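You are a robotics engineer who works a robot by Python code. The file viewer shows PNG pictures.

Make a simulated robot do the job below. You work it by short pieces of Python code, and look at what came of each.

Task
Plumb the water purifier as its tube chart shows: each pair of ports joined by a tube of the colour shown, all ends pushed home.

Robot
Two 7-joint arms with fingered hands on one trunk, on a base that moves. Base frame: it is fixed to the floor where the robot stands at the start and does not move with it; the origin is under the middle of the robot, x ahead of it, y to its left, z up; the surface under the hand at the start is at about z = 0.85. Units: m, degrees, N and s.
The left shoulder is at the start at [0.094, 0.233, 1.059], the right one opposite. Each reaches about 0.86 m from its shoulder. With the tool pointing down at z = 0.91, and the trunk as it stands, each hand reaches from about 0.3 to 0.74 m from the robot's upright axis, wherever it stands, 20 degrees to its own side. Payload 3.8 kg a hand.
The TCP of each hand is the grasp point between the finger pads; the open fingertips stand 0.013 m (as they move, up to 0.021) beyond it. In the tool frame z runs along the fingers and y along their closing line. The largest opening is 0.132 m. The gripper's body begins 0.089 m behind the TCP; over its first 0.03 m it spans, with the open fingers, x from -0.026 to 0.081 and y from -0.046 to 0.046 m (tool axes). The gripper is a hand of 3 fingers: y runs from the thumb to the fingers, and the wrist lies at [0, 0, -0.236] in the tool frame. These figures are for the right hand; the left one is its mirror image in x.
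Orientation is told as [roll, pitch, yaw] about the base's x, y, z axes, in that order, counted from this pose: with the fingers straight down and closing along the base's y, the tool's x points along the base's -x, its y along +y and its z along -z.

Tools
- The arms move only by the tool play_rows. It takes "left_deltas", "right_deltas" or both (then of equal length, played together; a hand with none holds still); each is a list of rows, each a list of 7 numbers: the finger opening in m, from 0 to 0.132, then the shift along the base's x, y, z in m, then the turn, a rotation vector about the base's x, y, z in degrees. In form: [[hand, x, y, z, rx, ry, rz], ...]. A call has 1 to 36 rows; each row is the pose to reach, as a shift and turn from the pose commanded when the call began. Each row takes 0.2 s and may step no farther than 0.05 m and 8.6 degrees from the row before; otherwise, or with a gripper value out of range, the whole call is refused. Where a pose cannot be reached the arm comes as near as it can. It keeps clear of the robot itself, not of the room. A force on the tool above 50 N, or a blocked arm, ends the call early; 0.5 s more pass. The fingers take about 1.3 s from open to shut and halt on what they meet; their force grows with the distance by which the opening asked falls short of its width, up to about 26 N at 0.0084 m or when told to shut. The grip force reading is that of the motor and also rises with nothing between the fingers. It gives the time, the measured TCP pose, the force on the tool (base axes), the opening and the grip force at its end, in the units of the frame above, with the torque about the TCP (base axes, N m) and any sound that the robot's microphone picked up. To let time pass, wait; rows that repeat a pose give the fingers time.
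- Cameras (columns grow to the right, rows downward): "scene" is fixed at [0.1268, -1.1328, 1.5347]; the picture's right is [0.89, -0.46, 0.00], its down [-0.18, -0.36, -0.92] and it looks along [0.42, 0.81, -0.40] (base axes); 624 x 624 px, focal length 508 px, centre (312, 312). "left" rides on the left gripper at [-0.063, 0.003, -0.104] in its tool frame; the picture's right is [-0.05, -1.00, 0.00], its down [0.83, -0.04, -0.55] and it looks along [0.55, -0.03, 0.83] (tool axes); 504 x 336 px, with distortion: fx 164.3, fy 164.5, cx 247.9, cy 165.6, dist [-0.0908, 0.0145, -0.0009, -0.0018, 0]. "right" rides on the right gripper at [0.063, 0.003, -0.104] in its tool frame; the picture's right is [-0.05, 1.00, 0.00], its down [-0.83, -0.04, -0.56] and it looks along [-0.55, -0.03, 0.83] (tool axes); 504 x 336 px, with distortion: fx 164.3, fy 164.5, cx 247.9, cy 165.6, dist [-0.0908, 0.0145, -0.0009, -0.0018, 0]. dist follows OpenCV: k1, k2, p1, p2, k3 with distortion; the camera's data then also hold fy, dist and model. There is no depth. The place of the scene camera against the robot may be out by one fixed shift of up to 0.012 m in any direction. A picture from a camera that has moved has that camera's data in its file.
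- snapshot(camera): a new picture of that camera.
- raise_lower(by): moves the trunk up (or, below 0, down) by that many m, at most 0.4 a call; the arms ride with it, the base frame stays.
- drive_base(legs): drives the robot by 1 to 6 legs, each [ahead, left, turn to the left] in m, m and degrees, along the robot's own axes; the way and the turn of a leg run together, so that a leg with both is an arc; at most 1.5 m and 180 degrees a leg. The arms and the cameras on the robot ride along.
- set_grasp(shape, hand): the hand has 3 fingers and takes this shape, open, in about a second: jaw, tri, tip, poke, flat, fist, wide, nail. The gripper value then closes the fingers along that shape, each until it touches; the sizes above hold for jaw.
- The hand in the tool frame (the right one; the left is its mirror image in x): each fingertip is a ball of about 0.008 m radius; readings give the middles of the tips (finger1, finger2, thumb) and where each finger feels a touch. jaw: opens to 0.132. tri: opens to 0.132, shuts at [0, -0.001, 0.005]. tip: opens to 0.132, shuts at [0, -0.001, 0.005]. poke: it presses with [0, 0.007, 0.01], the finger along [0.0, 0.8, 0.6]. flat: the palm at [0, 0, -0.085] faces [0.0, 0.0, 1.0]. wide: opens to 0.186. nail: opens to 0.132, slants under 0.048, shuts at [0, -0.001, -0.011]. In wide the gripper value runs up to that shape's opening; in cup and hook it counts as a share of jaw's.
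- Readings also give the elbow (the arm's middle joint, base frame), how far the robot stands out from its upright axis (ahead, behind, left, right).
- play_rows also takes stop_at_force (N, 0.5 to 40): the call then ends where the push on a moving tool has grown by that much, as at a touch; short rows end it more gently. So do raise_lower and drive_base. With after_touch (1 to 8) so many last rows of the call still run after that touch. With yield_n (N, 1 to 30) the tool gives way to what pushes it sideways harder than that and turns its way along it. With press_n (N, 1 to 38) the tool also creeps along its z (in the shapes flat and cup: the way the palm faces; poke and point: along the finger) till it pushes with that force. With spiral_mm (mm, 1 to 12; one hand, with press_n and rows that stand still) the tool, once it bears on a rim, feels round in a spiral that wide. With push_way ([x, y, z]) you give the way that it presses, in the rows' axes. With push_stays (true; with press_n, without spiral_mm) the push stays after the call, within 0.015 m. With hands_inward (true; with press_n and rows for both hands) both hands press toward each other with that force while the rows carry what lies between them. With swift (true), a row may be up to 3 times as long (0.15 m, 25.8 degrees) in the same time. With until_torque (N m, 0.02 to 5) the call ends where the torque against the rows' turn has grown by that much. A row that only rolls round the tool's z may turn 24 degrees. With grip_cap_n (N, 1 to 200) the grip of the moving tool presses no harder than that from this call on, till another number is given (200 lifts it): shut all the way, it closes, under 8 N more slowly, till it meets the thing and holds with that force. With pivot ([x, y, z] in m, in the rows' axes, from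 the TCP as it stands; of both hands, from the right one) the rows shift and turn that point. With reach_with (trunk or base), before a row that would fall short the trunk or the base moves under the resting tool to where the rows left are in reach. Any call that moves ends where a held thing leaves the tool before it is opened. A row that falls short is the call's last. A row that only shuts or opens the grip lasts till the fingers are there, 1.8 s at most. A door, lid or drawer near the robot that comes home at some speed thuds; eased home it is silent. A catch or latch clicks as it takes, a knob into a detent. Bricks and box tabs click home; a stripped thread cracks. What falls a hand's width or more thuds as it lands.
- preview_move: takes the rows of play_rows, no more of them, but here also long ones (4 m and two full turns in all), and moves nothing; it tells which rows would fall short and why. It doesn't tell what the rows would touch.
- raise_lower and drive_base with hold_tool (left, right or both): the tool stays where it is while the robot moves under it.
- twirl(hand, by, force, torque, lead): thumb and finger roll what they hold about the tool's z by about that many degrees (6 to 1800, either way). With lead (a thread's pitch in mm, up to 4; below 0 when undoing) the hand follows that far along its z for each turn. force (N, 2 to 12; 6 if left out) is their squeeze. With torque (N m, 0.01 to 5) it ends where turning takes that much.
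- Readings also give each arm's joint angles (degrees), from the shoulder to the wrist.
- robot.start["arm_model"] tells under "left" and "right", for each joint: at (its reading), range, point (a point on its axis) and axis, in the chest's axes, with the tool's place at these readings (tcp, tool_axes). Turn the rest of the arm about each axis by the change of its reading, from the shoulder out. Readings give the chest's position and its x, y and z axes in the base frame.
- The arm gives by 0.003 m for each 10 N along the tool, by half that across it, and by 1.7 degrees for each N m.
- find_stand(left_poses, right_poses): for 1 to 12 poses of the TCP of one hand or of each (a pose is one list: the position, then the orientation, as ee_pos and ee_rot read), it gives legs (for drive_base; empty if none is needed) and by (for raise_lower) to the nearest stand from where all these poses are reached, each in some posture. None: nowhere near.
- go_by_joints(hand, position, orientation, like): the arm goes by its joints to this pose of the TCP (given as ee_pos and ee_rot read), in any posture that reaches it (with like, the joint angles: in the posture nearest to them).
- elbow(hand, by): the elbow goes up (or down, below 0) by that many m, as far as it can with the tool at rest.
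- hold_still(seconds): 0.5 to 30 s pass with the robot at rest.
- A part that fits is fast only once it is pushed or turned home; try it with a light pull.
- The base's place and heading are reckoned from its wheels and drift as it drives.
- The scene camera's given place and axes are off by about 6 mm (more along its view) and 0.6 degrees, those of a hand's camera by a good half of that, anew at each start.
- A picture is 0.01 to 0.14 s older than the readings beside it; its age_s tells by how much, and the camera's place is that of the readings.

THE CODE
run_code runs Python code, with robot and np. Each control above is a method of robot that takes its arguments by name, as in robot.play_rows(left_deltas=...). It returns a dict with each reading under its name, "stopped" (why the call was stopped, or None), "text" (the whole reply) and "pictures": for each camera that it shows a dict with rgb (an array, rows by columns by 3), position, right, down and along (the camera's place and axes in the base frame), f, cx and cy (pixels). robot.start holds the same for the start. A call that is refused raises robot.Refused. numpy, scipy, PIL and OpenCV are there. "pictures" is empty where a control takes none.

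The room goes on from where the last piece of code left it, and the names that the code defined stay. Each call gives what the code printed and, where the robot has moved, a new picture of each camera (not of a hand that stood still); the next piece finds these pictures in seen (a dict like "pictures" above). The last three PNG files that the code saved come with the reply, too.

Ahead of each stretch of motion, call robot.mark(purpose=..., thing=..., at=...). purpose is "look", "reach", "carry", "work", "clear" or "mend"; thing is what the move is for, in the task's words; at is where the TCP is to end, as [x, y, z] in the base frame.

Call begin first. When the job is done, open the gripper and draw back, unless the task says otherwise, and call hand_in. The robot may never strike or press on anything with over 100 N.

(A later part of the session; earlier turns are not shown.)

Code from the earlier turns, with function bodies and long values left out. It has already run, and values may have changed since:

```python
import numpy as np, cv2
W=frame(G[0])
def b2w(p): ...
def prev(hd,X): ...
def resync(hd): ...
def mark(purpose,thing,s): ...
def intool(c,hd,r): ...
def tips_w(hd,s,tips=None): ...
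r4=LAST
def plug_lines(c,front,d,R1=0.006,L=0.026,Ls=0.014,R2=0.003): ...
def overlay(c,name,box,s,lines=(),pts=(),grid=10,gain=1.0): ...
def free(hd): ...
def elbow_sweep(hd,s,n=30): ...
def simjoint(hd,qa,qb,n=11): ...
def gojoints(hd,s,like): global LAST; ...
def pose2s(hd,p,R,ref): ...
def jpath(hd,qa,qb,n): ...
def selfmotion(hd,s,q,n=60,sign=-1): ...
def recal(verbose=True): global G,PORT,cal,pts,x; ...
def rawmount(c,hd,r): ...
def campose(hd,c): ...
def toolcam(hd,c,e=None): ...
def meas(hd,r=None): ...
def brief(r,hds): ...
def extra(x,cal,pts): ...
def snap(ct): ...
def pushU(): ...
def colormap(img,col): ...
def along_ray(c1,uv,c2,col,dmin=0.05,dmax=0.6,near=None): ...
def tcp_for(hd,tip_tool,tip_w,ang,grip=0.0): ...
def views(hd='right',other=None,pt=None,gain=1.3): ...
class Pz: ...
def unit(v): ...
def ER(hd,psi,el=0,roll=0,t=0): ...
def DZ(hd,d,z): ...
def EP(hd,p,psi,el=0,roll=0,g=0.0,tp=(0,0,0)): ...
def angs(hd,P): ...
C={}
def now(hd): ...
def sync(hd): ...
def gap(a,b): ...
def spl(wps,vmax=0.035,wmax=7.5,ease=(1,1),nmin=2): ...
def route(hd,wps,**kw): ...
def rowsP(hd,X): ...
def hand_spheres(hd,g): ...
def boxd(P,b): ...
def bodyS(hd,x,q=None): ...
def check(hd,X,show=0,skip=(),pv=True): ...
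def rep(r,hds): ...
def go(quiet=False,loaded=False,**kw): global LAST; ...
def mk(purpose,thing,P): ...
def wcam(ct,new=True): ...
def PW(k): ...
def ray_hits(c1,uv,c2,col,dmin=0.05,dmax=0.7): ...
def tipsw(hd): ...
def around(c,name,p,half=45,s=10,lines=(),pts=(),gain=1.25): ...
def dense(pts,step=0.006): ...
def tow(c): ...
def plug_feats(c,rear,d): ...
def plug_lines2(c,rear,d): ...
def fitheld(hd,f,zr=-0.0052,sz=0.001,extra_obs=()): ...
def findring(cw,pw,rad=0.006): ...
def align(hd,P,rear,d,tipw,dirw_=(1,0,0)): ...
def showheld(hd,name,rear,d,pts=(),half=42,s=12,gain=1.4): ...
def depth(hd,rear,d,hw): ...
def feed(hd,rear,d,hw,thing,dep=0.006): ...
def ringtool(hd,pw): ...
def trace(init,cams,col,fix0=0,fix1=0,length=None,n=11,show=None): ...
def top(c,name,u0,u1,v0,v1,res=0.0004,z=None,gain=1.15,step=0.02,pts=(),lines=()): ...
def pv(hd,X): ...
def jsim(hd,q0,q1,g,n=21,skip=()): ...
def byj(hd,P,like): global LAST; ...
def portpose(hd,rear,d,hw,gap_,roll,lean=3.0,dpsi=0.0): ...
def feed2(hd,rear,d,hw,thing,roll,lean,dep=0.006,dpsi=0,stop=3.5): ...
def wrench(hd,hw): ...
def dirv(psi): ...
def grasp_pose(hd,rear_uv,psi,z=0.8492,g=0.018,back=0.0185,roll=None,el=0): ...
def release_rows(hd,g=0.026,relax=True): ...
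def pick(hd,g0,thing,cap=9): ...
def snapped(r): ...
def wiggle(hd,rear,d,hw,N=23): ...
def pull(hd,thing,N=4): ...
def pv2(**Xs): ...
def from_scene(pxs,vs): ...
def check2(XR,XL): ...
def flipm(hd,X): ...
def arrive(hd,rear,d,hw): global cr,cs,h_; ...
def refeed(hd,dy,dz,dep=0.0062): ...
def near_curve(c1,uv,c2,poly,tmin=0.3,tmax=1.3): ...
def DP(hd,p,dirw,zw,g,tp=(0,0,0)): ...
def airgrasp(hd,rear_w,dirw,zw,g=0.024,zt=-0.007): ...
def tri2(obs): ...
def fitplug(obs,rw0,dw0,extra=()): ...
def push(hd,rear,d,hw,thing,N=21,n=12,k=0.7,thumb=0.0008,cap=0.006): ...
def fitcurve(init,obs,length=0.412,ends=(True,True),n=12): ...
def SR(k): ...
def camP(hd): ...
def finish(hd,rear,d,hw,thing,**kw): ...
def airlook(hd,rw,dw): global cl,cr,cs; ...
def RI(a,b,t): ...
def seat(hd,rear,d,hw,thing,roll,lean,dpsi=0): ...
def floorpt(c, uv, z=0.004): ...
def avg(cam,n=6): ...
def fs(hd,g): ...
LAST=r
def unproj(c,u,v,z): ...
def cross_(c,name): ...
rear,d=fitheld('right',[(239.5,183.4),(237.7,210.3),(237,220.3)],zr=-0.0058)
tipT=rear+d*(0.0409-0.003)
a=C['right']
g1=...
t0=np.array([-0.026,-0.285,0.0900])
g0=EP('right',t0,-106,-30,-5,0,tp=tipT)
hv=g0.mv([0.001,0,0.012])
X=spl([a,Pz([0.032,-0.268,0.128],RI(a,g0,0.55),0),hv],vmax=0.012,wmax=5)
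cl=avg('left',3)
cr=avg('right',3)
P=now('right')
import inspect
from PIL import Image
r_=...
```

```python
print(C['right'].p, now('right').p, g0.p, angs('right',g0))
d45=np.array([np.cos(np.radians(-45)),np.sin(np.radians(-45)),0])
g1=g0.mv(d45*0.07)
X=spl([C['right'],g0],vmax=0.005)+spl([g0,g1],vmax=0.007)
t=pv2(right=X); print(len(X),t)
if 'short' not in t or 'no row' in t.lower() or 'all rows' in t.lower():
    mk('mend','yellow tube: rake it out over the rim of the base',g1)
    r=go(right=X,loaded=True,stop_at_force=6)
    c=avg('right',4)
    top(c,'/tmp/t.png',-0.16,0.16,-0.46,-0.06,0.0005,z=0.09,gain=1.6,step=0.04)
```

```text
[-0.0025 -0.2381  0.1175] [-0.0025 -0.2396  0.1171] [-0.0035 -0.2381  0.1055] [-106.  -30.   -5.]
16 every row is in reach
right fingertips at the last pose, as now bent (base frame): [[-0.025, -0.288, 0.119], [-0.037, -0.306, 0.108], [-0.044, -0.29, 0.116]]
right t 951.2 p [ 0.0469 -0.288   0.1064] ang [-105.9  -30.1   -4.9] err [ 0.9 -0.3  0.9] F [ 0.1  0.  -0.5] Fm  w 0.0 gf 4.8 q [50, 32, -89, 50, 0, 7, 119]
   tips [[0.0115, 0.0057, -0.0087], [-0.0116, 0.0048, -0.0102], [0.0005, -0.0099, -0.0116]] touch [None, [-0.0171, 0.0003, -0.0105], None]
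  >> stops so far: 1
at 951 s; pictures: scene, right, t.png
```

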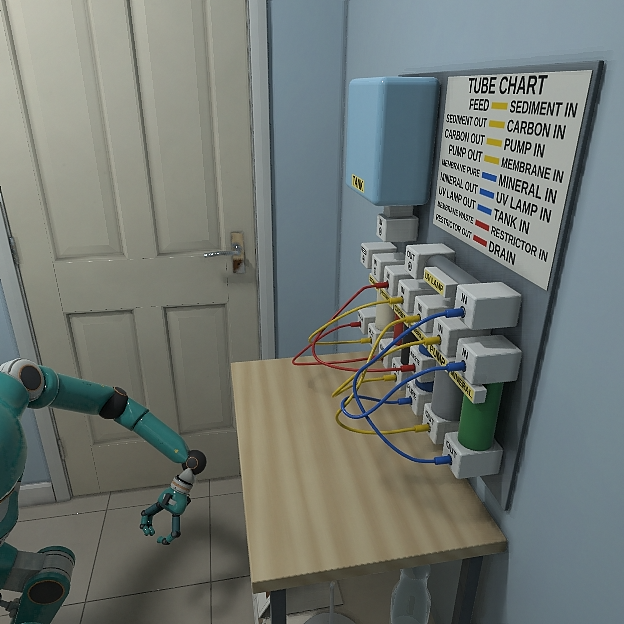

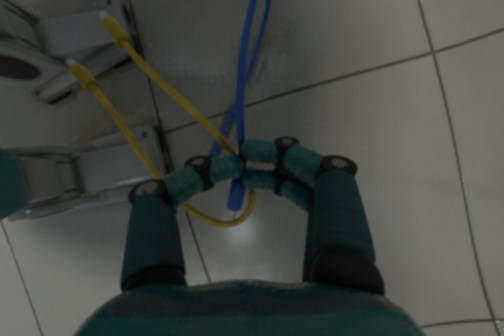

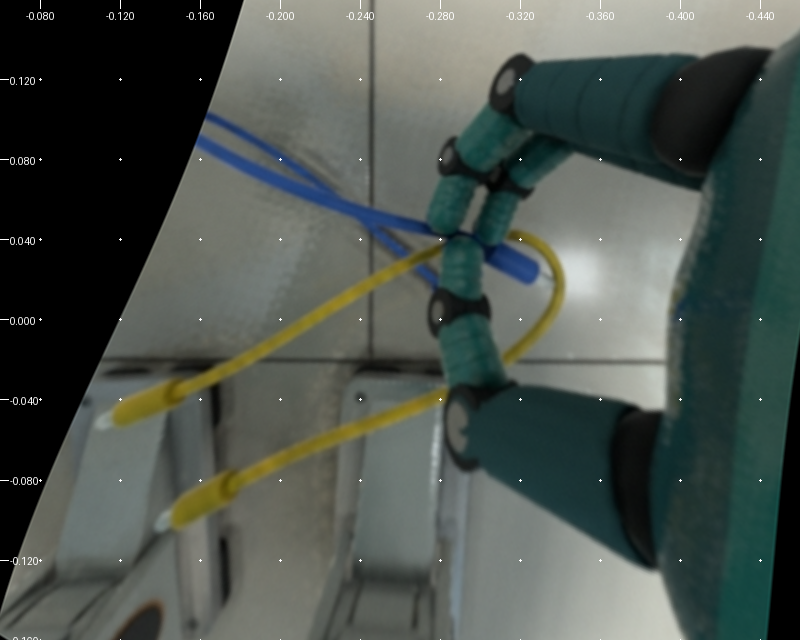

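```python
ga_=g1.mv(d45*0.022+[0,0,-0.001]); g2=g1.mv(d45*0.072+[0,0,-0.005])
X=spl([C['right'],ga_,g2],vmax=0.007)
t=pv2(right=X); print(len(X),t)
if 'every row' in t:
    mk('mend','yellow tube: rake it out over the rim of the base',g2)
    r=go(right=X,loaded=True,stop_at_force=6)
    c=avg('right',4)
    top(c,'/tmp/t.png',-0.12,0.2,-0.5,-0.1,0.0005,z=0.09,gain=1.6,step=0.04)
    cl=avg('left',4); overlay(cl,'/tmp/l.png',(200,50,340,150),7,gain=1.6)
```

```text
13 every row is in reach
right fingertips at the last pose, as now bent (base frame): [[0.011, -0.351, 0.114], [-0.001, -0.369, 0.103], [-0.009, -0.353, 0.111]]
right t 954.9 p [ 0.0961 -0.3386  0.1006] ang [-105.9  -30.2   -5. ] err [-0.8 -0.   0.1] F [-0.6  0.6 -0.6] Fm  w 0.0 gf 4.2 q [55, 31, -94, 36, 2, 19, 124]
   tips [[0.0122, 0.0042, -0.01], [-0.0116, 0.0048, -0.0102], [0.0005, -0.0099, -0.0116]] touch [None, [-0.017, 0.0, -0.0086], None]
  >> stops so far: 1
at 961 s; pictures: scene, right, t.png, l.png
```

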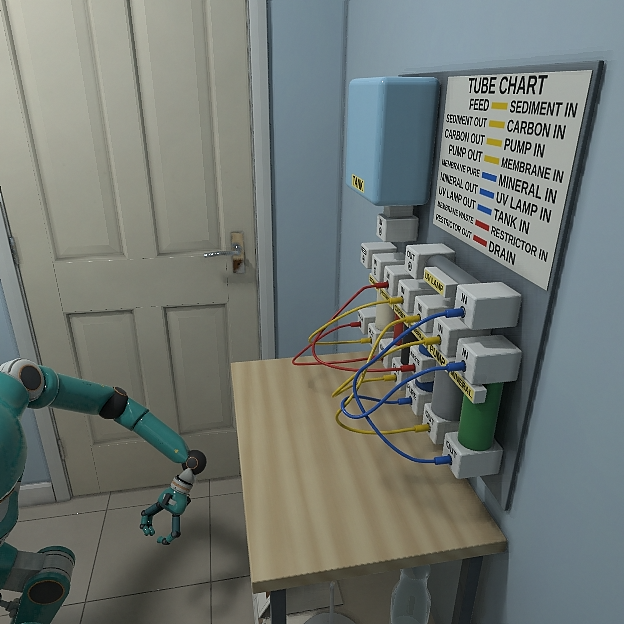

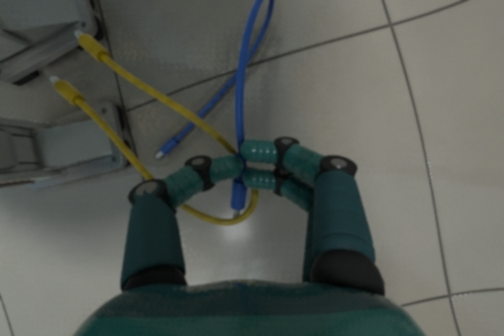

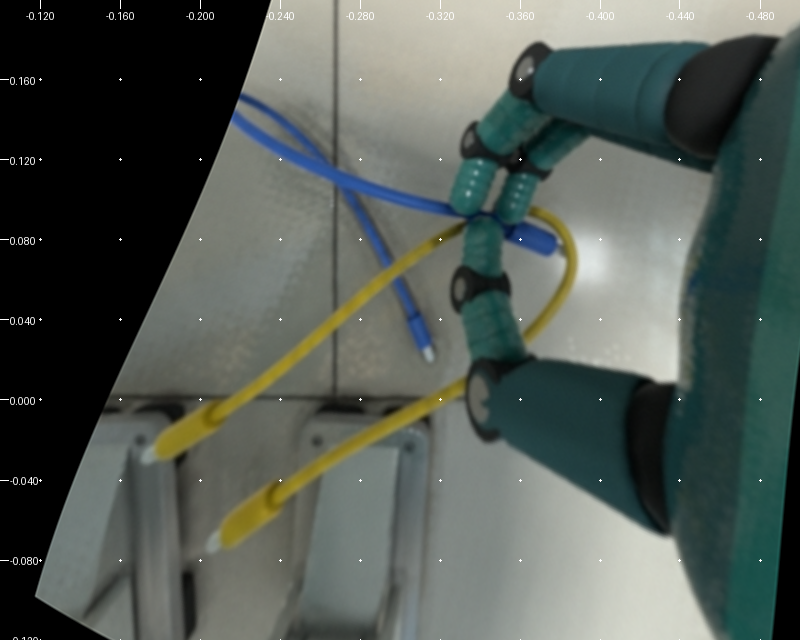

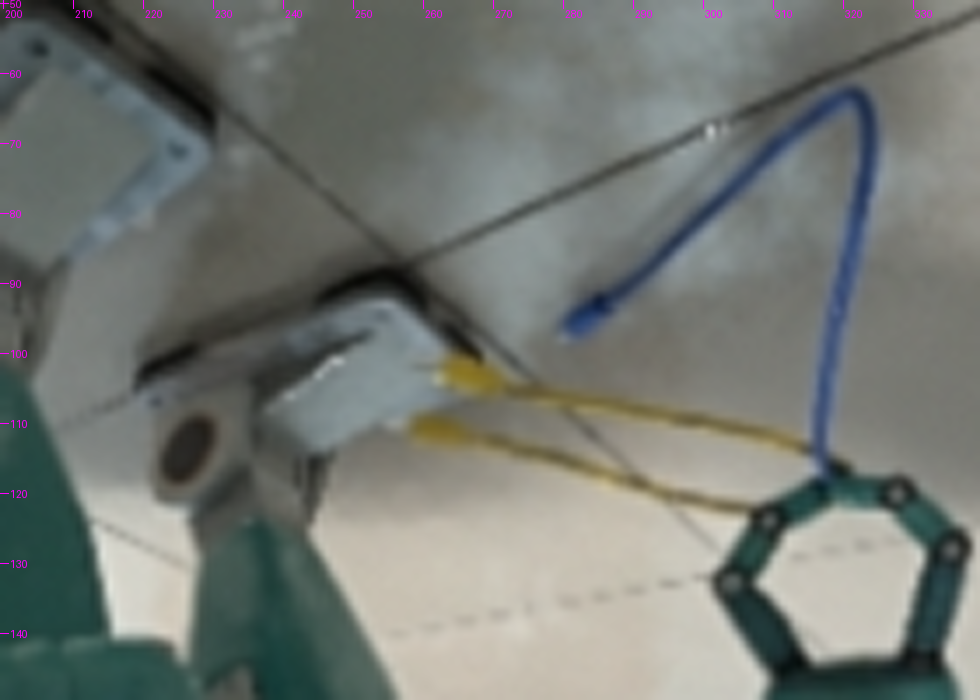

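```python
c=avg('right',6)
overlay(c,'/tmp/r.png',(195,135,285,235),9,gain=1.8)
print(now('right').p, C['right'].p)
```

```text
[ 0.0963 -0.3386  0.1006] [ 0.0969 -0.3385  0.1005]
at 969 s; pictures: r.png
```

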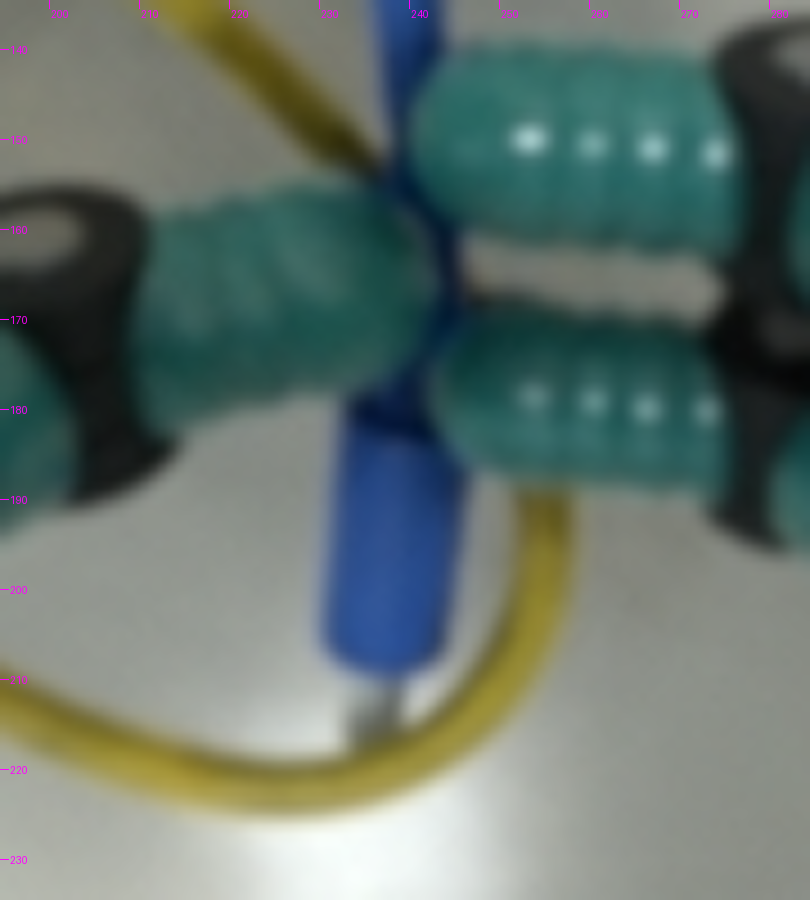

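```python
print(LAST['text'][:1800] if isinstance(LAST,dict) else LAST)
a=C['right']; sd=a.R@unit(d); print('stem dir',sd)
P1=a.mv(-sd*0.011+[0,0,0.001]); P2=P1.mv([0.012,0.012,0.045])
P3=EP('right',[0.205,-0.29,0.25],-98,-18,-2,0); P4=EP('right',[0.24,-0.29,0.63],-90,0,0,0)
XR=spl([a,P1],vmax=0.005)+spl([P1,P2,P3,P4],vmax=0.022,ease=(3,2))
print(len(XR),pv2(right=XR))
Lw=DP('left',[0.235,-0.085,0.385],[0,-0.35,-0.93],[0,-1,0],0.026)
from scipy.spatial.transform import Rotation as Rot
rv=Rot.from_matrix(Lw.R@C['left'].R.T).as_rotvec(); print(np.degrees(np.linalg.norm(rv)),rv/np.linalg.norm(rv), C['left'].R[:,2])
print(robot.start['arm_model']['left'])
```

```text
clock: 954.9
left_ee_pos: [0.1987, 0.007, 0.3599]
left_ee_rot: [7.3, 44.4, 35.0]
left_contact_force: [0.1, 0.5, -0.1]
left_moment: [0.0, 0.02, 0.02]
left_gripper_width: 0.0261
left_finger_force: 0.0
left_shape: nail
left_fingertips: [[-0.0123, 0.0213, -0.0116], [0.0118, 0.0194, -0.0103], [-0.0001, -0.0225, -0.0122]]
left_joint angles: [62.9, 52.6, -51.9, 71.8, -79.1, 80.4, -24.9]
left_elbow: [0.1621, 0.2474, 0.6844]
right_ee_pos: [0.0018, -0.3537, 0.1017]
right_ee_rot: [-4.9, 30.2, -121.6]
right_contact_force: [-0.4, 0.7, -0.6]
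right_moment: [-0.01, 0.01, -0.01]
right_gripper_width: 0.0
right_finger_force: 4.2
right_shape: nail
right_fingertips: [[0.0122, 0.0042, -0.01], [-0.0116, 0.0048, -0.0102], [0.0005, -0.0099, -0.0116]]
right_touch: [-, [-0.017, 0.0, -0.0086], -]
right_joint angles: [54.6, 30.9, -93.6, 36.5, 1.7, 19.4, 123.6]
right_elbow: [-0.1106, -0.4786, 0.5974]
right joints allow a turn about the tool's z of: [70.0, -330.0]
trunk travel left (down, up): [-0.196, 0.286]
robot x, y, heading: [-0.2217, -0.0977, -15.9]
stands out: [0.557, 0.303, 0.505, 0.408]
chest position: [-0.1464, -0.1149, 0.9029]
chest axes: [[0.7544, -0.2115, -0.6214], [0.2699, 0.9629, 0.0], [0.5983, -0.1677, 0.7835]]
stops so far: 1
stem dir [-0.3692 -0.8596 -0.3532]
32 every row is in reach
right fingertips at the last pose, as now bent (base frame): [[0.161, -0.334, 0.639], [0.154, -0.357, 0.64], [0.142, -0.341, 0.641]]
175.52161133634888 [-0.3787 -0.9005 -0.2138] [-0.54   -0.4574 -0.7065]
{'at': [127.32, 39.96, -60.78, 97.21, -75.21, 105.77, -0.86], 'range': [[-66.0, 170.0], [-23.0, 147.0], [-147.0, 147.0], [2.0, 144.0], [-164.0, 164.0], [-115.0, 115.0], [-172.0, 172.0]], 'point': [[0.02, 0.1739, 0.0], [0.0362, 0.2332, 0.0313], [0.1072, 0.253, 0.094], [0.2718, 0.2712, 0.2501], [0.2819, 0.1821, 0.2936], [0.2578, -0.0126, 0.3431], [0.2846, -0.0126, 0.2951]], 'axis': [[0.0, -0.9553, -0.2955], [-0.6062, -0.235, 0.7598], [-0.7333, -0.2045, -0.6484], [0.6793, -0.2587, -0.6867], [0.1191, 0.9623, -0.2447], [0.8736, 0.0156, 0.4864], [-0.4865, 0.0, 0.8737]], 'slides': [False, False, False, False, False, False, False], 'tcp': [0.3728, -0.0126, 0.1367], 'tool_axes': [[-0.8737, -0.0006, -0.4865], [-0.0005, 1.0, -0.0003], [0.4865, 0.0, -0.8737]]}
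at 972 s; pictures: scene
```

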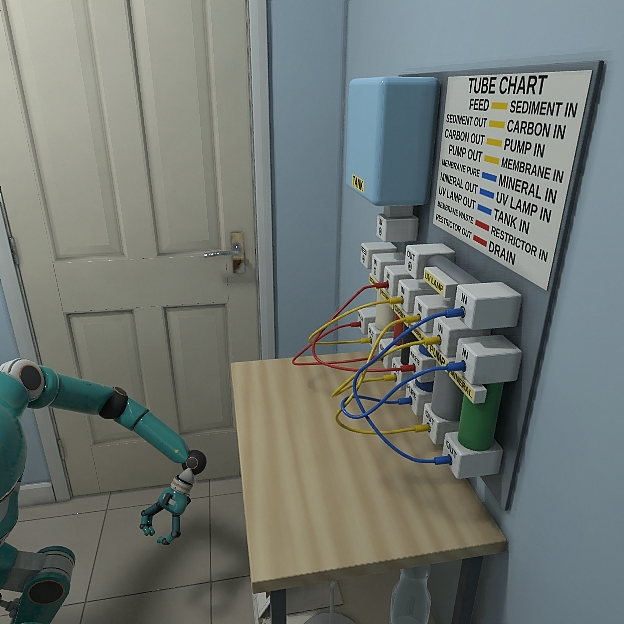

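```python
def rollz(P,deg):
    return Pz(P.p.copy(),P.R@Rot.from_rotvec([0,0,np.radians(deg)]).as_matrix(),P.g)
l0=C['left']
for sg in (1,-1):
    Rm=RI(rollz(l0,sg*87).R,rollz(Lw,-sg*87).R,0.5) if False else None
    A=rollz(l0,sg*87).R; B=rollz(Lw,-sg*87).R
    Rm=Rot.from_rotvec(0.5*Rot.from_matrix(B@A.T).as_rotvec()).as_matrix()@A
    mid=Pz((l0.p+Lw.p)/2+np.array([0.01,0.03,0]),Rm,0.026)
    XL=spl([l0,mid,Lw],vmax=0.02,wmax=7.0)
    print(sg,len(XL),np.round(mid.R[:,0],2),np.round(mid.R[:,2],2),pv2(left=XL)[:700])
    try: print(flipm('left',XL))
    except Exception as e: print(e)
    if sg==1: XL1=XL
    else: XL2=XL
```

```text
1 29 [-0.92  0.38 -0.07] [-0.35 -0.91 -0.23] left hand would fall short: row 21, 22, 23, 24, 25, 26, 27, 28, 29 (row 21: joint 7 at its end (1 is at the shoulder); short by 0.006 m and 6.0 degrees; the last pose is in reach with the trunk moved by -0.1 m; with reach_with the robot looks for a place from which the rows are in reach)
left fingertips at the last pose, as now bent (base frame): [[0.227, -0.137, 0.392], [0.224, -0.145, 0.369], [0.184, -0.129, 0.38]]
flip margin 51 at 4
51.027164301059535
-1 30 [ 0.91 -0.4   0.07] [-0.38 -0.9  -0.21] left hand would fall short: row 12, 13, 14, 15, 16, 17, 18, 19, 20, 21, 22, 23, 24, 25, 26, 27, 28, 29, 30 (row 12: the arm is stretched; short by 0.005 m and 7.0 degrees; the last pose is in reach with the trunk moved by -0.1 m; with reach_with the robot looks for a place from which the rows are in reach)
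left fingertips at the last pose, as now bent (base frame): [[0.227, -0.137, 0.392], [0.224, -0.145, 0.369], [0.184, -0.129, 0.38]]
flip margin 55 at 0
55.19283201264612
at 976 s; pictures: scene
```

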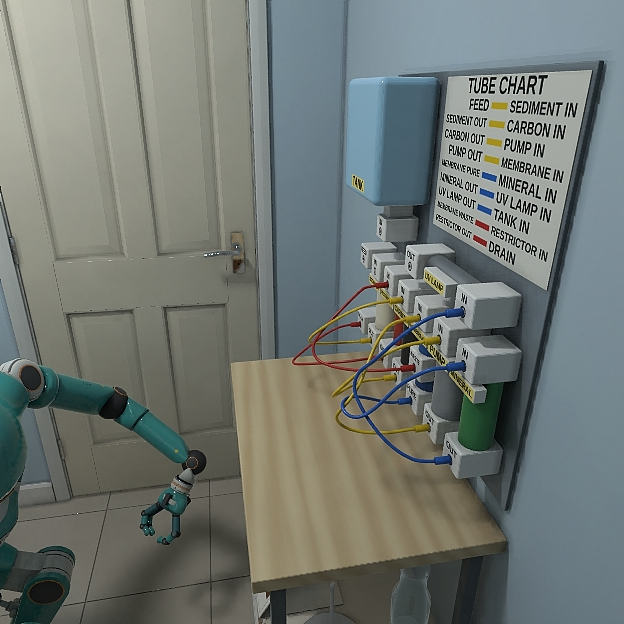

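```python
def lpath(l0,Lw,sg=1,off=(0.01,0.03,0)):
    A=rollz(l0,sg*87).R; B=rollz(Lw,-sg*87).R
    Rm=Rot.from_rotvec(0.5*Rot.from_matrix(B@A.T).as_rotvec()).as_matrix()@A
    mid=Pz((l0.p+Lw.p)/2+np.array(off),Rm,Lw.g)
    return spl([l0,mid,Lw],vmax=0.02,wmax=7.0)
for z in (0.5,0.58,0.66):
  for az in (-90,-70):
    h=dirv(az)
    Lw=DP('left',np.array([0.27,-0.22,z])-0.13*h,h*0.25+[0,0,-0.97],h,0.026)
    Lg=DP('left',np.array([0.27,-0.22,z]),h*0.25+[0,0,-0.97],h,0.026)
    XL=lpath(l0,Lw)+spl([Lw,Lg],vmax=0.04)
    print(z,az,len(XL),pv2(left=XL).split('\n')[0][:260])
```

```text
0.5 -90 33 left hand would fall short: row 24, 25, 26, 27, 28, 29, 30, 31, 32, 33 (row 24: joint 7 at its end (1 is at the shoulder); short by 0.005 m and 4.0 degrees; another posture of the arm reaches the last pose; with reach_with the robot looks for a place from whic
0.5 -70 33 left hand would fall short: row 24, 25, 26, 27, 28, 29, 30, 31, 32, 33 (row 24: joint 7 at its end (1 is at the shoulder); short by 0.005 m and 3.0 degrees; another posture of the arm reaches the last pose; with reach_with the robot looks for a place from whic
0.58 -90 33 left hand would fall short: row 27, 28, 29, 30, 31, 32, 33 (row 27: joint 7 at its end (1 is at the shoulder); short by 0.01 m and 5.0 degrees; another posture of the arm reaches the last pose; with reach_with the robot looks for a place from which the rows ar
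0.58 -70 33 left hand would fall short: row 26, 27, 28, 29, 30, 31, 32, 33 (row 26: joint 7 at its end (1 is at the shoulder); short by 0.008 m and 4.0 degrees; another posture of the arm reaches the last pose; with reach_with the robot looks for a place from which the ro
0.66 -90 33 every row is in reach
0.66 -70 33 left hand would fall short: row 31, 32, 33 (row 31: joint 7 at its end (1 is at the shoulder); short by 0.014 m and 0.0 degrees; another posture of the arm reaches the last pose; with reach_with the robot looks for a place from which the rows are in reach)
at 982 s; pictures: scene
```

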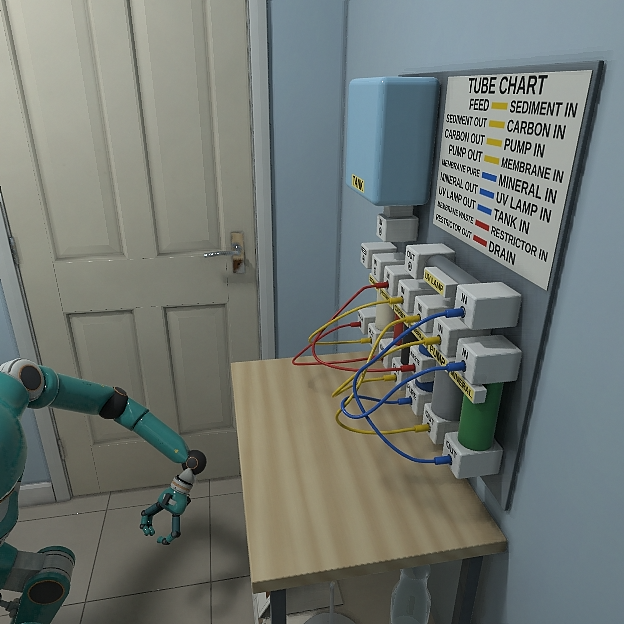

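```python
for (zh,rl) in ((0.88,0),(0.88,25),(0.92,25)):
    P3=EP('right',[0.205,-0.29,0.25],-95,-18,-2,0); P35=EP('right',[0.28,-0.27,0.56],-55,0,rl*0.4,0); P4=EP('right',[0.30,-0.23,zh],-5,10,rl,0)
    XR=spl([a,P1],vmax=0.005)+spl([P1,P2,P3,P35,P4],vmax=0.028,ease=(4,3))
    print(zh,rl,len(XR),np.round(P4.R[:,2],2),pv2(right=XR).split('\n')[0][:260]); flipm('right',XR)
for z in (0.58,0.62):
    Lw=DP('left',[0.26,-0.075,z+0.03],[0.4,0.05,-0.91],[-0.2,-0.95,-0.15],0.026)
    Lg=DP('left',[0.245,-0.225,z],[0.4,0.05,-0.91],[-0.2,-0.95,-0.15],0.026)
    XL=lpath(l0,Lw)+spl([Lw,Lg],vmax=0.04)
    print(z,len(XL),pv2(left=XL).split('\n')[0][:260]); flipm('left',XL)
```

```text
0.88 0 36 [ 0.17 -0.02 -0.98] every row is in reach
flip margin 50 at 28
0.88 25 36 [ 0.19  0.41 -0.89] every row is in reach
flip margin 35 at 32
0.92 25 37 [ 0.19  0.41 -0.89] every row is in reach
flip margin 35 at 32
0.58 36 left hand would fall short: row 27, 28, 29, 30, 31, 32, 33, 34, 35, 36 (row 27: joint 7 at its end (1 is at the shoulder); short by 0.005 m and 3.0 degrees; another posture of the arm reaches the last pose; with reach_with the robot looks for a place from whic
flip margin 36 at 22
0.62 36 left hand would fall short: row 29, 30, 31, 32, 33, 34, 35, 36 (row 29: joint 7 at its end (1 is at the shoulder); short by 0.009 m and 5.0 degrees; another posture of the arm reaches the last pose; with reach_with the robot looks for a place from which the ro
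flip margin 33 at 22
at 987 s; pictures: scene
```

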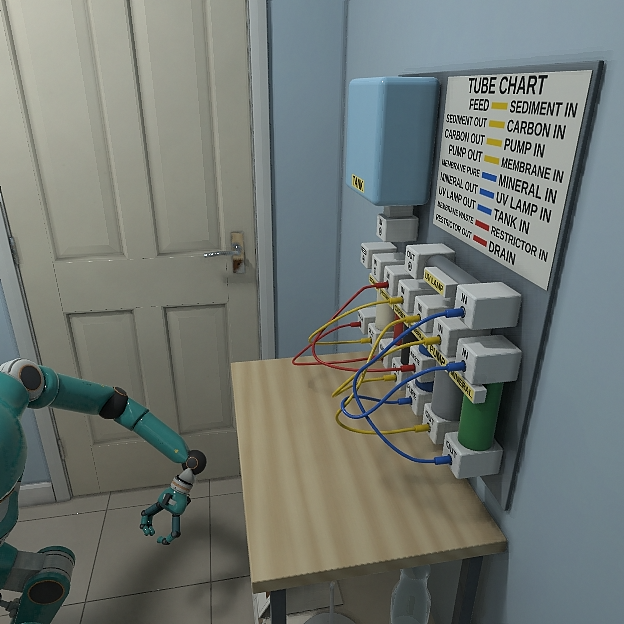

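```python
from scipy.optimize import least_squares
import re
print([k for k in LAST.keys()])
def chest(r):
    cp=np.array(r['chest position']); ca=np.array(r['chest axes'])
    return cp,ca
def FKc(hd,q):
    m=robot.start['arm_model'][hd]; P=np.array(m['point']);A=np.array(m['axis']); dq=np.radians(np.array(q)-np.array(m['at']))
    R=np.eye(3); t=np.zeros(3); el=None
    for i in range(7):
        Ri=Rot.from_rotvec(A[i]/np.linalg.norm(A[i])*dq[i]).as_matrix(); ti=P[i]-Ri@P[i]
        if i==3: el=R@P[3]+t
        t=R@ti+t; R=R@Ri
    return R@np.array(m['tcp'])+t, R@np.array(m['tool_axes']).T, el
cp,ca=chest(LAST)
for T in (ca,ca.T):
    p,R,el=FKc('left',LAST['left_joint angles']); print(cp+T@p, cp+T@el, LAST['left_ee_pos'],LAST['left_elbow'])
print(W, b2w(np.array(LAST['left_ee_pos'])), now('left').p)
p,R,el=FKc('left',LAST['left_joint angles']); print(np.round(now('left').R,3)); print(np.round(W@ca@R,3)); print(np.round(W.T@ca@R,3))
```

```text
['stopped', 'text', 'clock', 'left_ee_pos', 'left_ee_rot', 'left_contact_force', 'left_moment', 'left_gripper_width', 'left_finger_force', 'left_shape', 'left_fingertips', 'left_joint angles', 'left_elbow', 'right_ee_pos', 'right_ee_rot', 'right_contact_force', 'right_moment', 'right_gripper_width', 'right_finger_force', 'right_shape', 'right_fingertips', 'right_touch', 'right_joint angles', 'right_elbow', "right joints allow a turn about the tool's z of", 'trunk travel left (down, up)', 'robot x, y, heading', 'stands out', 'chest position', 'chest axes', 'stops so far', 'pictures']
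[0.3901 0.2417 1.0225] [0.0104 0.3803 0.9705] [0.1987, 0.007, 0.3599] [0.1621, 0.2474, 0.6844]
[0.1988 0.0062 0.3593] [0.1643 0.247  0.6864] [0.1987, 0.007, 0.3599] [0.1621, 0.2474, 0.6844]
[[ 0.9629  0.2697  0.    ]
 [-0.2697  0.9629  0.    ]
 [ 0.      0.      1.    ]] [0.1894 0.0603 0.3599] [0.1899 0.0602 0.3599]
[[-0.453 -0.71  -0.539]
 [-0.55   0.698 -0.458]
 [ 0.701  0.089 -0.707]]
[[-0.821 -0.229  0.522]
 [-0.544  0.59  -0.597]
 [-0.172 -0.774 -0.609]]
[[-0.419 -0.502  0.756]
 [-0.891  0.385 -0.239]
 [-0.172 -0.774 -0.609]]
at 991 s; pictures: none, as the robot has not moved
```

```python
def FKw(hd,q,r=None):
    cp,ca=chest(r or LAST); p,R,el=FKc(hd,q)
    return W.T@(cp+ca.T@p), W.T@ca.T@R, W.T@(cp+ca.T@el)
print(np.round(FKw('left',LAST['left_joint angles'])[1],3))
def IK(hd,P,q0,q3=None,wr=0.002,r=None):
    q0=np.array(q0,float)
    def f(q):
        p,R,el=FKw(hd,q,r)
        e=list((p-P.p)*1000)+list(np.degrees(Rot.from_matrix(R@P.R.T).as_rotvec()))+list((q-q0)*wr)
        if q3 is not None: e.append(q[2]-q3)
        return e
    s=least_squares(f,q0); return s.x,np.linalg.norm(s.fun[:6]),FKw(hd,s.x,r)[2]
q=LAST['left_joint angles']
Lw=DP('left',[0.26,-0.075,0.65],[0.4,0.05,-0.91],[-0.2,-0.95,-0.15],0.026)
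Lg=DP('left',[0.245,-0.225,0.62],[0.4,0.05,-0.91],[-0.2,-0.95,-0.15],0.026)
XL=lpath(l0,Lw)+spl([Lw,Lg],vmax=0.04)
for i,P in enumerate(XL):
    q,e,el=IK('left',P,q)
    if i%5==0 or i==len(XL)-1: print(i,np.round(q),round(e,1),np.round(el,2))
for q3 in (-120,-100,-80,-60,-40,-20,0):
    qq,e,el=IK('left',Lg,q,q3); print(q3,np.round(qq),round(e,1),np.round(el,2))
```

```text
[[-0.454 -0.71  -0.538]
 [-0.552  0.698 -0.456]
 [ 0.699  0.091 -0.709]]
0 [ 62.  53. -51.  73. -79.  80. -27.] 0.0 [0.09 0.29 0.69]
5 [ 58.  59. -43.  83. -75.  77. -56.] 0.0 [0.07 0.32 0.7 ]
10 [ 54.  59. -34.  86. -68.  79. -88.] 0.0 [0.06 0.32 0.7 ]
15 [  52.   57.  -25.   88.  -64.   82. -118.] 0.0 [0.05 0.32 0.7 ]
20 [  47.   54.  -15.   97.  -63.   78. -144.] 0.0 [0.03 0.32 0.68]
25 [  47.   47.   -9.  101.  -62.   78. -170.] 0.0 [0.03 0.29 0.65]
30 [  50.   40.   -8.  101.  -64.   78. -186.] 0.0 [0.04 0.26 0.63]
35 [  56.   27.  -22.  100.  -78.   66. -183.] 0.0 [0.06 0.18 0.61]
-120 [ 119.   51. -120.  101.   46.   41. -271.] 0.0 [0.24 0.2  0.87]
-100 [ 105.   56. -100.  101.   21.   33. -253.] 0.0 [0.21 0.24 0.82]
-80 [  90.   56.  -80.  101.   -8.   32. -229.] 0.0 [0.18 0.25 0.77]
-60 [  76.   51.  -60.  101.  -36.   37. -206.] 0.0 [0.15 0.26 0.72]
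-40 [  64.   42.  -40.  100.  -60.   49. -190.] 0.0 [0.1  0.23 0.66]
-20 [  55.   25.  -20.  100.  -79.   68. -182.] 0.0 [0.05 0.17 0.6 ]
0 [  51.    4.   -0.   99.  -98.   91. -182.] 0.0 [0.01 0.07 0.58]
at 991 s; pictures: none, as the robot has not moved
```

```python
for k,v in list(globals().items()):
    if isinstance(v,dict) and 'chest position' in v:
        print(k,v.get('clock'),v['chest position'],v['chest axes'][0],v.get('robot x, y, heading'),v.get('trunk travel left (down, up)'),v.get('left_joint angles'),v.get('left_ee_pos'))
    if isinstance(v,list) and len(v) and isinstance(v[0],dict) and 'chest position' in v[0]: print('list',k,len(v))
v=robot.start; print(v.get('chest position'),v.get('chest axes'),v.get('trunk travel left (down, up)'))
```

```text
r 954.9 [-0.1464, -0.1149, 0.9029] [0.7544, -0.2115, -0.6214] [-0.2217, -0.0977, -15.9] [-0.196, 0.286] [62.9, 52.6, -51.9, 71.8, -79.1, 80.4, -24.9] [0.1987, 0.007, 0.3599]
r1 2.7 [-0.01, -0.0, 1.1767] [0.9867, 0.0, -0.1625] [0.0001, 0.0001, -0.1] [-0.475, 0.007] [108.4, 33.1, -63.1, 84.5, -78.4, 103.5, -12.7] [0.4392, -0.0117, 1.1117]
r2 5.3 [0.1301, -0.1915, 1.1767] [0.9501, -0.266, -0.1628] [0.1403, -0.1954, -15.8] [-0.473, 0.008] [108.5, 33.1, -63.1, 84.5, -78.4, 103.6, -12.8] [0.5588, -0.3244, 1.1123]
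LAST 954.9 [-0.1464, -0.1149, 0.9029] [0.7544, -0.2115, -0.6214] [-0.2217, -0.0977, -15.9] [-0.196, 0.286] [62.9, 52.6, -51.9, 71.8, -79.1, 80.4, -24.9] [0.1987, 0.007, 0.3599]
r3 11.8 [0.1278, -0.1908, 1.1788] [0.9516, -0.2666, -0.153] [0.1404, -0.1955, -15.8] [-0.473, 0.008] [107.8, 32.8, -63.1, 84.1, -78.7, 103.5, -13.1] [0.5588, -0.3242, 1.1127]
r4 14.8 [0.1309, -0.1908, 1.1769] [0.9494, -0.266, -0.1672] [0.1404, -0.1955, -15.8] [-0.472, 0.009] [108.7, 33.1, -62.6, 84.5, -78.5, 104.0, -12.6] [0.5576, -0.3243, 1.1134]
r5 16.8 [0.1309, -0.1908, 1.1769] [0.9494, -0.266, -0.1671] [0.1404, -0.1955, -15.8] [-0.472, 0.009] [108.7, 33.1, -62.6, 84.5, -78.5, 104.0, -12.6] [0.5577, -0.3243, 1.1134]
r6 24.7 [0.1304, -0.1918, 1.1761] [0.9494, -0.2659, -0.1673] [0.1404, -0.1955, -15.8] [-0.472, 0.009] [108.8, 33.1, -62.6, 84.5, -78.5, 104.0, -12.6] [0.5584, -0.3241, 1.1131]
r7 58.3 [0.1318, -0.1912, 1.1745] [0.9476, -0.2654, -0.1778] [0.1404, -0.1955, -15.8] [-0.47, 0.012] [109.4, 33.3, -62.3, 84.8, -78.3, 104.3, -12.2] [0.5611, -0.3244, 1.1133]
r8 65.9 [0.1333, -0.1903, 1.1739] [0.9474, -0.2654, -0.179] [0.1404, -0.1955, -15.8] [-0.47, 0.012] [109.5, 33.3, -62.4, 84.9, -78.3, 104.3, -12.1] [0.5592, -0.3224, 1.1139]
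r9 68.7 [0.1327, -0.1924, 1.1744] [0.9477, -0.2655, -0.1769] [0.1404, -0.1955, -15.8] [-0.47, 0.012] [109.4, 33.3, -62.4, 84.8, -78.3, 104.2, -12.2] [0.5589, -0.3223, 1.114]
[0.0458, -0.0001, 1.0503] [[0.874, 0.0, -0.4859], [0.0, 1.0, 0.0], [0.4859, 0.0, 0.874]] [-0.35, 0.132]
at 991 s; pictures: none, as the robot has not moved
```

```python
RW=r4
rng=np.random.default_rng(0)
def postures(hd,P,r,q3s=(-110,-80,-50,-20)):
    rg=np.array(robot.start['arm_model'][hd]['range']); out=[]
    for q3 in q3s:
        sols=[]
        for k in range(10):
            q0=np.array([80,40,q3,80,rng.uniform(-150,150),rng.uniform(-90,90),rng.uniform(-170,170)])
            q,e,el=IK(hd,P,q0,q3,r=r); q=(q+180)%360-180
            if e<1 and q[3]>0 and -30<q[1]<150 and -70<q[0]<175 and not any(np.abs(q-s).max()<3 for s in sols):
                sols.append(q); ok=np.all((q>=rg[:,0])&(q<=rg[:,1])); print('  ',q3,np.round(q),np.round(el,2),'ok' if ok else 'LIMIT')
rearL=np.array([0.0183,-0.001,-0.007]); dL=np.array([1.,0,0])
for nm,rl in (('tank_in',-90),('feed',-70)):
    P=portpose('left',rearL,dL,PW(nm),0.0,rl,lean=4); print(nm,rl,np.round(P.p,3),np.round(P.R[:,2],2)); postures('left',P,RW)
print('now'); postures('left',Lg,LAST)
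```

```text
tank_in -90 [ 0.72  -0.023  1.249] [ 0.07 -1.   -0.  ]
   -110 [ 114.   74. -110.   84. -148.  -62. -106.] [0.43 0.31 1.31] ok
   -110 [ 114.   74. -110.   84.   32.   62.   74.] [0.43 0.31 1.31] ok
   -80 [  95.   75.  -80.   84. -167.  -58.  -93.] [0.43 0.33 1.25] LIMIT
   -80 [ 95.  75. -80.  84.  13.  58.  87.] [0.43 0.33 1.25] ok
   -50 [ 77.  70. -50.  83. 171. -57. -77.] [0.43 0.33 1.19] LIMIT
   -50 [ 77.  70. -50.  83.  -9.  57. 103.] [0.43 0.33 1.19] ok
   -20 [ 64.  56. -20.  82. -37.  64. 123.] [0.45 0.3  1.11] ok
   -20 [ 64.  56. -20.  82. 143. -64. -57.] [0.45 0.3  1.11] ok
feed -70 [0.72  0.088 1.146] [ 0.07 -0.94 -0.34]
   -110 [ 108.   79. -110.   74. -172.  -72. -101.] [0.41 0.33 1.29] LIMIT
   -110 [ 108.   79. -110.   74.    8.   72.   79.] [0.41 0.33 1.29] ok
   -80 [ 89.  80. -80.  74. 172. -72. -89.] [0.41 0.35 1.24] LIMIT
   -80 [ 89.  80. -80.  74.  -8.  72.  91.] [0.41 0.35 1.24] ok
   -50 [ 72.  75. -50.  73. 155. -76. -78.] [0.41 0.35 1.19] ok
   -50 [ 72.  75. -50.  73. -25.  76. 102.] [0.41 0.35 1.19] ok
   -20 [ 60.  63. -20.  72. 134. -85. -65.] [0.42 0.33 1.12] ok
   -20 [ 60.  63. -20.  72. -46.  85. 115.] [0.42 0.33 1.12] ok
now
   -110 [ 112.   54. -110.  101.   34.   37.   97.] [0.23 0.22 0.85] ok
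   -110 [ 112.   54. -110.  101. -146.  -37.  -83.] [0.23 0.22 0.85] ok
   -80 [ 90.  56. -80. 101.  -8.  32. 131.] [0.18 0.25 0.77] ok
   -80 [ 90.  56. -80. 101. 172. -32. -49.] [0.18 0.25 0.77] LIMIT
   -50 [ 70.  47. -50. 100. -49.  42. 163.] [0.13 0.25 0.69] ok
   -50 [ 70.  47. -50. 100. 131. -42. -17.] [0.13 0.25 0.69] ok
   -20 [ 55.  25. -20. 100. 101. -68.  -2.] [0.05 0.17 0.6 ] ok
   -20 [ 55.  25. -20. 100. -79.  68. 178.] [0.05 0.17 0.6 ] LIMIT
at 991 s; pictures: none, as the robot has not moved
```

```python
for z in (0.52,0.58,0.62):
    Lw=DP('left',[0.26,-0.075,z+0.03],[0.4,0.05,-0.91],[-0.2,-0.95,-0.15],0.026)
    Lg=DP('left',[0.245,-0.225,z],[0.4,0.05,-0.91],[-0.2,-0.95,-0.15],0.026)
    XL=lpath(l0,Lw,-1)+spl([Lw,Lg],vmax=0.04)
    print(z,len(XL),pv2(left=XL).split('\n')[0][:260]); flipm('left',XL)
```

```text
0.52 33 every row is in reach
flip margin 47 at 26
0.58 33 every row is in reach
flip margin 40 at 26
0.62 33 every row is in reach
flip margin 36 at 26
at 995 s; pictures: scene
```

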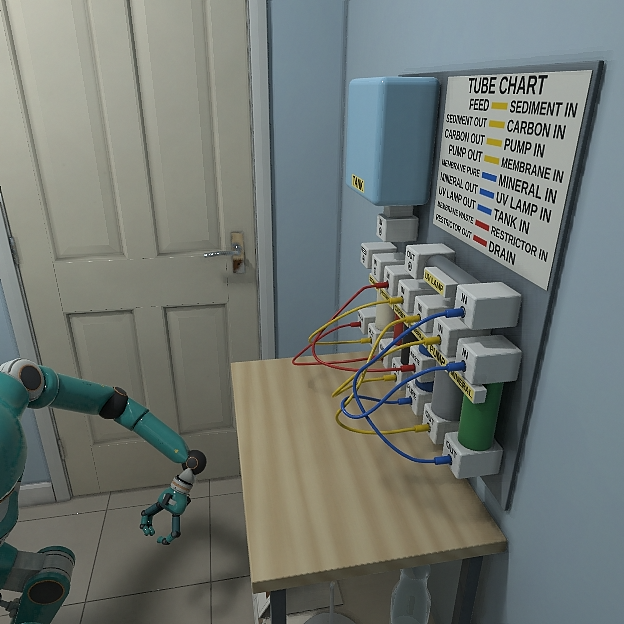

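```python
a=C['right']
P3=EP('right',[0.215,-0.265,0.25],-95,-18,-2,0); P35=EP('right',[0.28,-0.25,0.54],-55,-3,0,0); P4=EP('right',[0.30,-0.23,0.86],-5,5,0,0)
XR=spl([a,P1],vmax=0.005)+spl([P1,P2,P3,P35,P4],vmax=0.022,ease=(5,5))
Lw=DP('left',[0.26,-0.075,0.60],[0.4,0.05,-0.91],[-0.2,-0.95,-0.15],0.026)
XL=lpath(l0,Lw,-1)
XL=[l0]*max(0,len(XR)-len(XL)-2)+XL; XL=XL+[XL[-1]]*(len(XR)-len(XL))
print(len(XR),len(XL)); t=pv2(right=XR,left=XL); print(t); print(check2(XR,XL))
if 'every row' in t:
    mk('mend','blue tube: lift it clear of the base',P4)
    r=go(right=XR,left=XL,loaded=True)
```

```text
44 44
every row is in reach
left fingertips at the last pose, as now bent (base frame): [[0.246, -0.142, 0.62], [0.256, -0.144, 0.598], [0.217, -0.121, 0.593]]
right fingertips at the last pose, as now bent (base frame): [[0.216, -0.294, 0.868], [0.239, -0.302, 0.871], [0.222, -0.313, 0.871]]
arm gap min 0.207 at 36
None
left t 1008.4 p [ 0.2601 -0.0739  0.5995] ang [  6.3 -66.3 -69.6] err [ 0.1  1.1 -0.5] F [ 0.3 -0.1  0.7] Fm  w 0.0261 gf 0.1 q [67, 66, -54, 94, -23, 57, 138]
right t 1008.4 p [ 0.2997 -0.2307  0.8605] ang [-5.1  5.2 -0.4] err [-0.3 -0.7  0.5] F [-0.4  1.2 -1.1] Fm  w 0.0 gf 3.6 q [153, 62, -84, 107, 114, -93, -7]
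   tips [[0.0119, 0.005, -0.0087], [-0.012, 0.0053, -0.0102], [0.0005, -0.0099, -0.0116]] touch [None, [-0.0171, 0.0014, -0.0082], None]
  >> stops so far: 1
at 1011 s; pictures: scene, right, left
```

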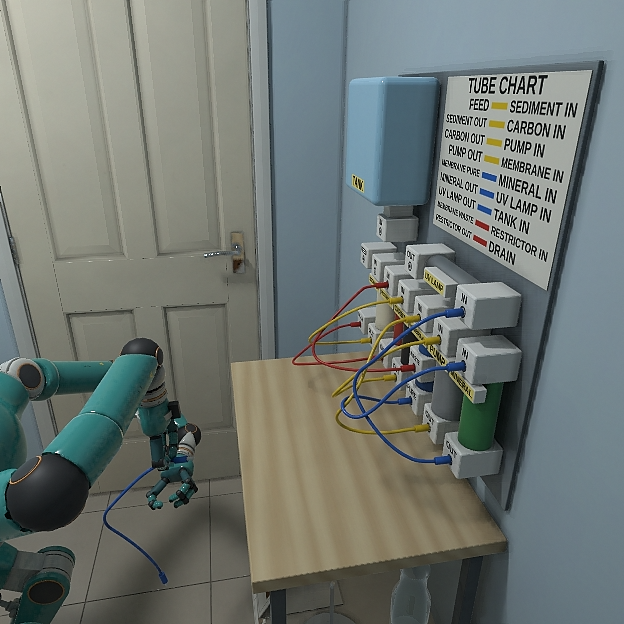

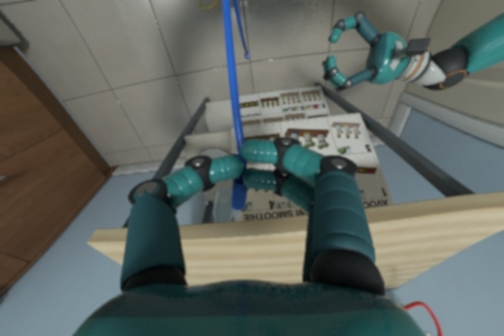

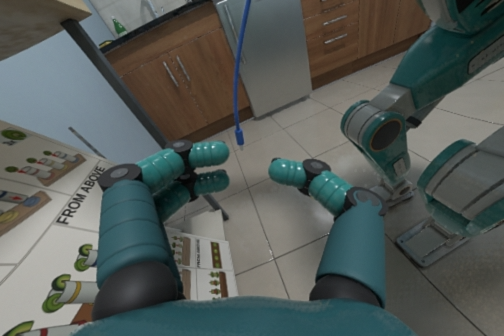

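```python
cl=avg('left',5); cr=avg('right',5); cs=avg('scene',3)
overlay(cl,'/tmp/l.png',(215,100,265,160),14,gain=1.3)
overlay(cr,'/tmp/r.png',(222,20,272,70),14,gain=1.3)
overlay(cs,'/tmp/s.png',(135,545,185,595),14,gain=1.3)
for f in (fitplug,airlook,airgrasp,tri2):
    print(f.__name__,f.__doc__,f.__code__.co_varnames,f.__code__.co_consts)
```

```text
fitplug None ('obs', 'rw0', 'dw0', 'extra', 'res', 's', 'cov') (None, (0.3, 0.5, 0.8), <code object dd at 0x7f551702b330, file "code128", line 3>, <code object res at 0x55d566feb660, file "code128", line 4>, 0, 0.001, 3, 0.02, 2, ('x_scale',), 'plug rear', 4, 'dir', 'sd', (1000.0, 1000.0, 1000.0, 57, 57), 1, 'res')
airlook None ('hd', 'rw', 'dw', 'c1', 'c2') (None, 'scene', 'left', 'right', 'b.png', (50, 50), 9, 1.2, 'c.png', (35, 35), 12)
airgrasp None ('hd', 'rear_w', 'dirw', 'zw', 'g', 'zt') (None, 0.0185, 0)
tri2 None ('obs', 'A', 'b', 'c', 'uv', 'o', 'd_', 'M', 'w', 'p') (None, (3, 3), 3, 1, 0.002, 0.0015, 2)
at 1021 s; pictures: l.png, r.png, s.png
```

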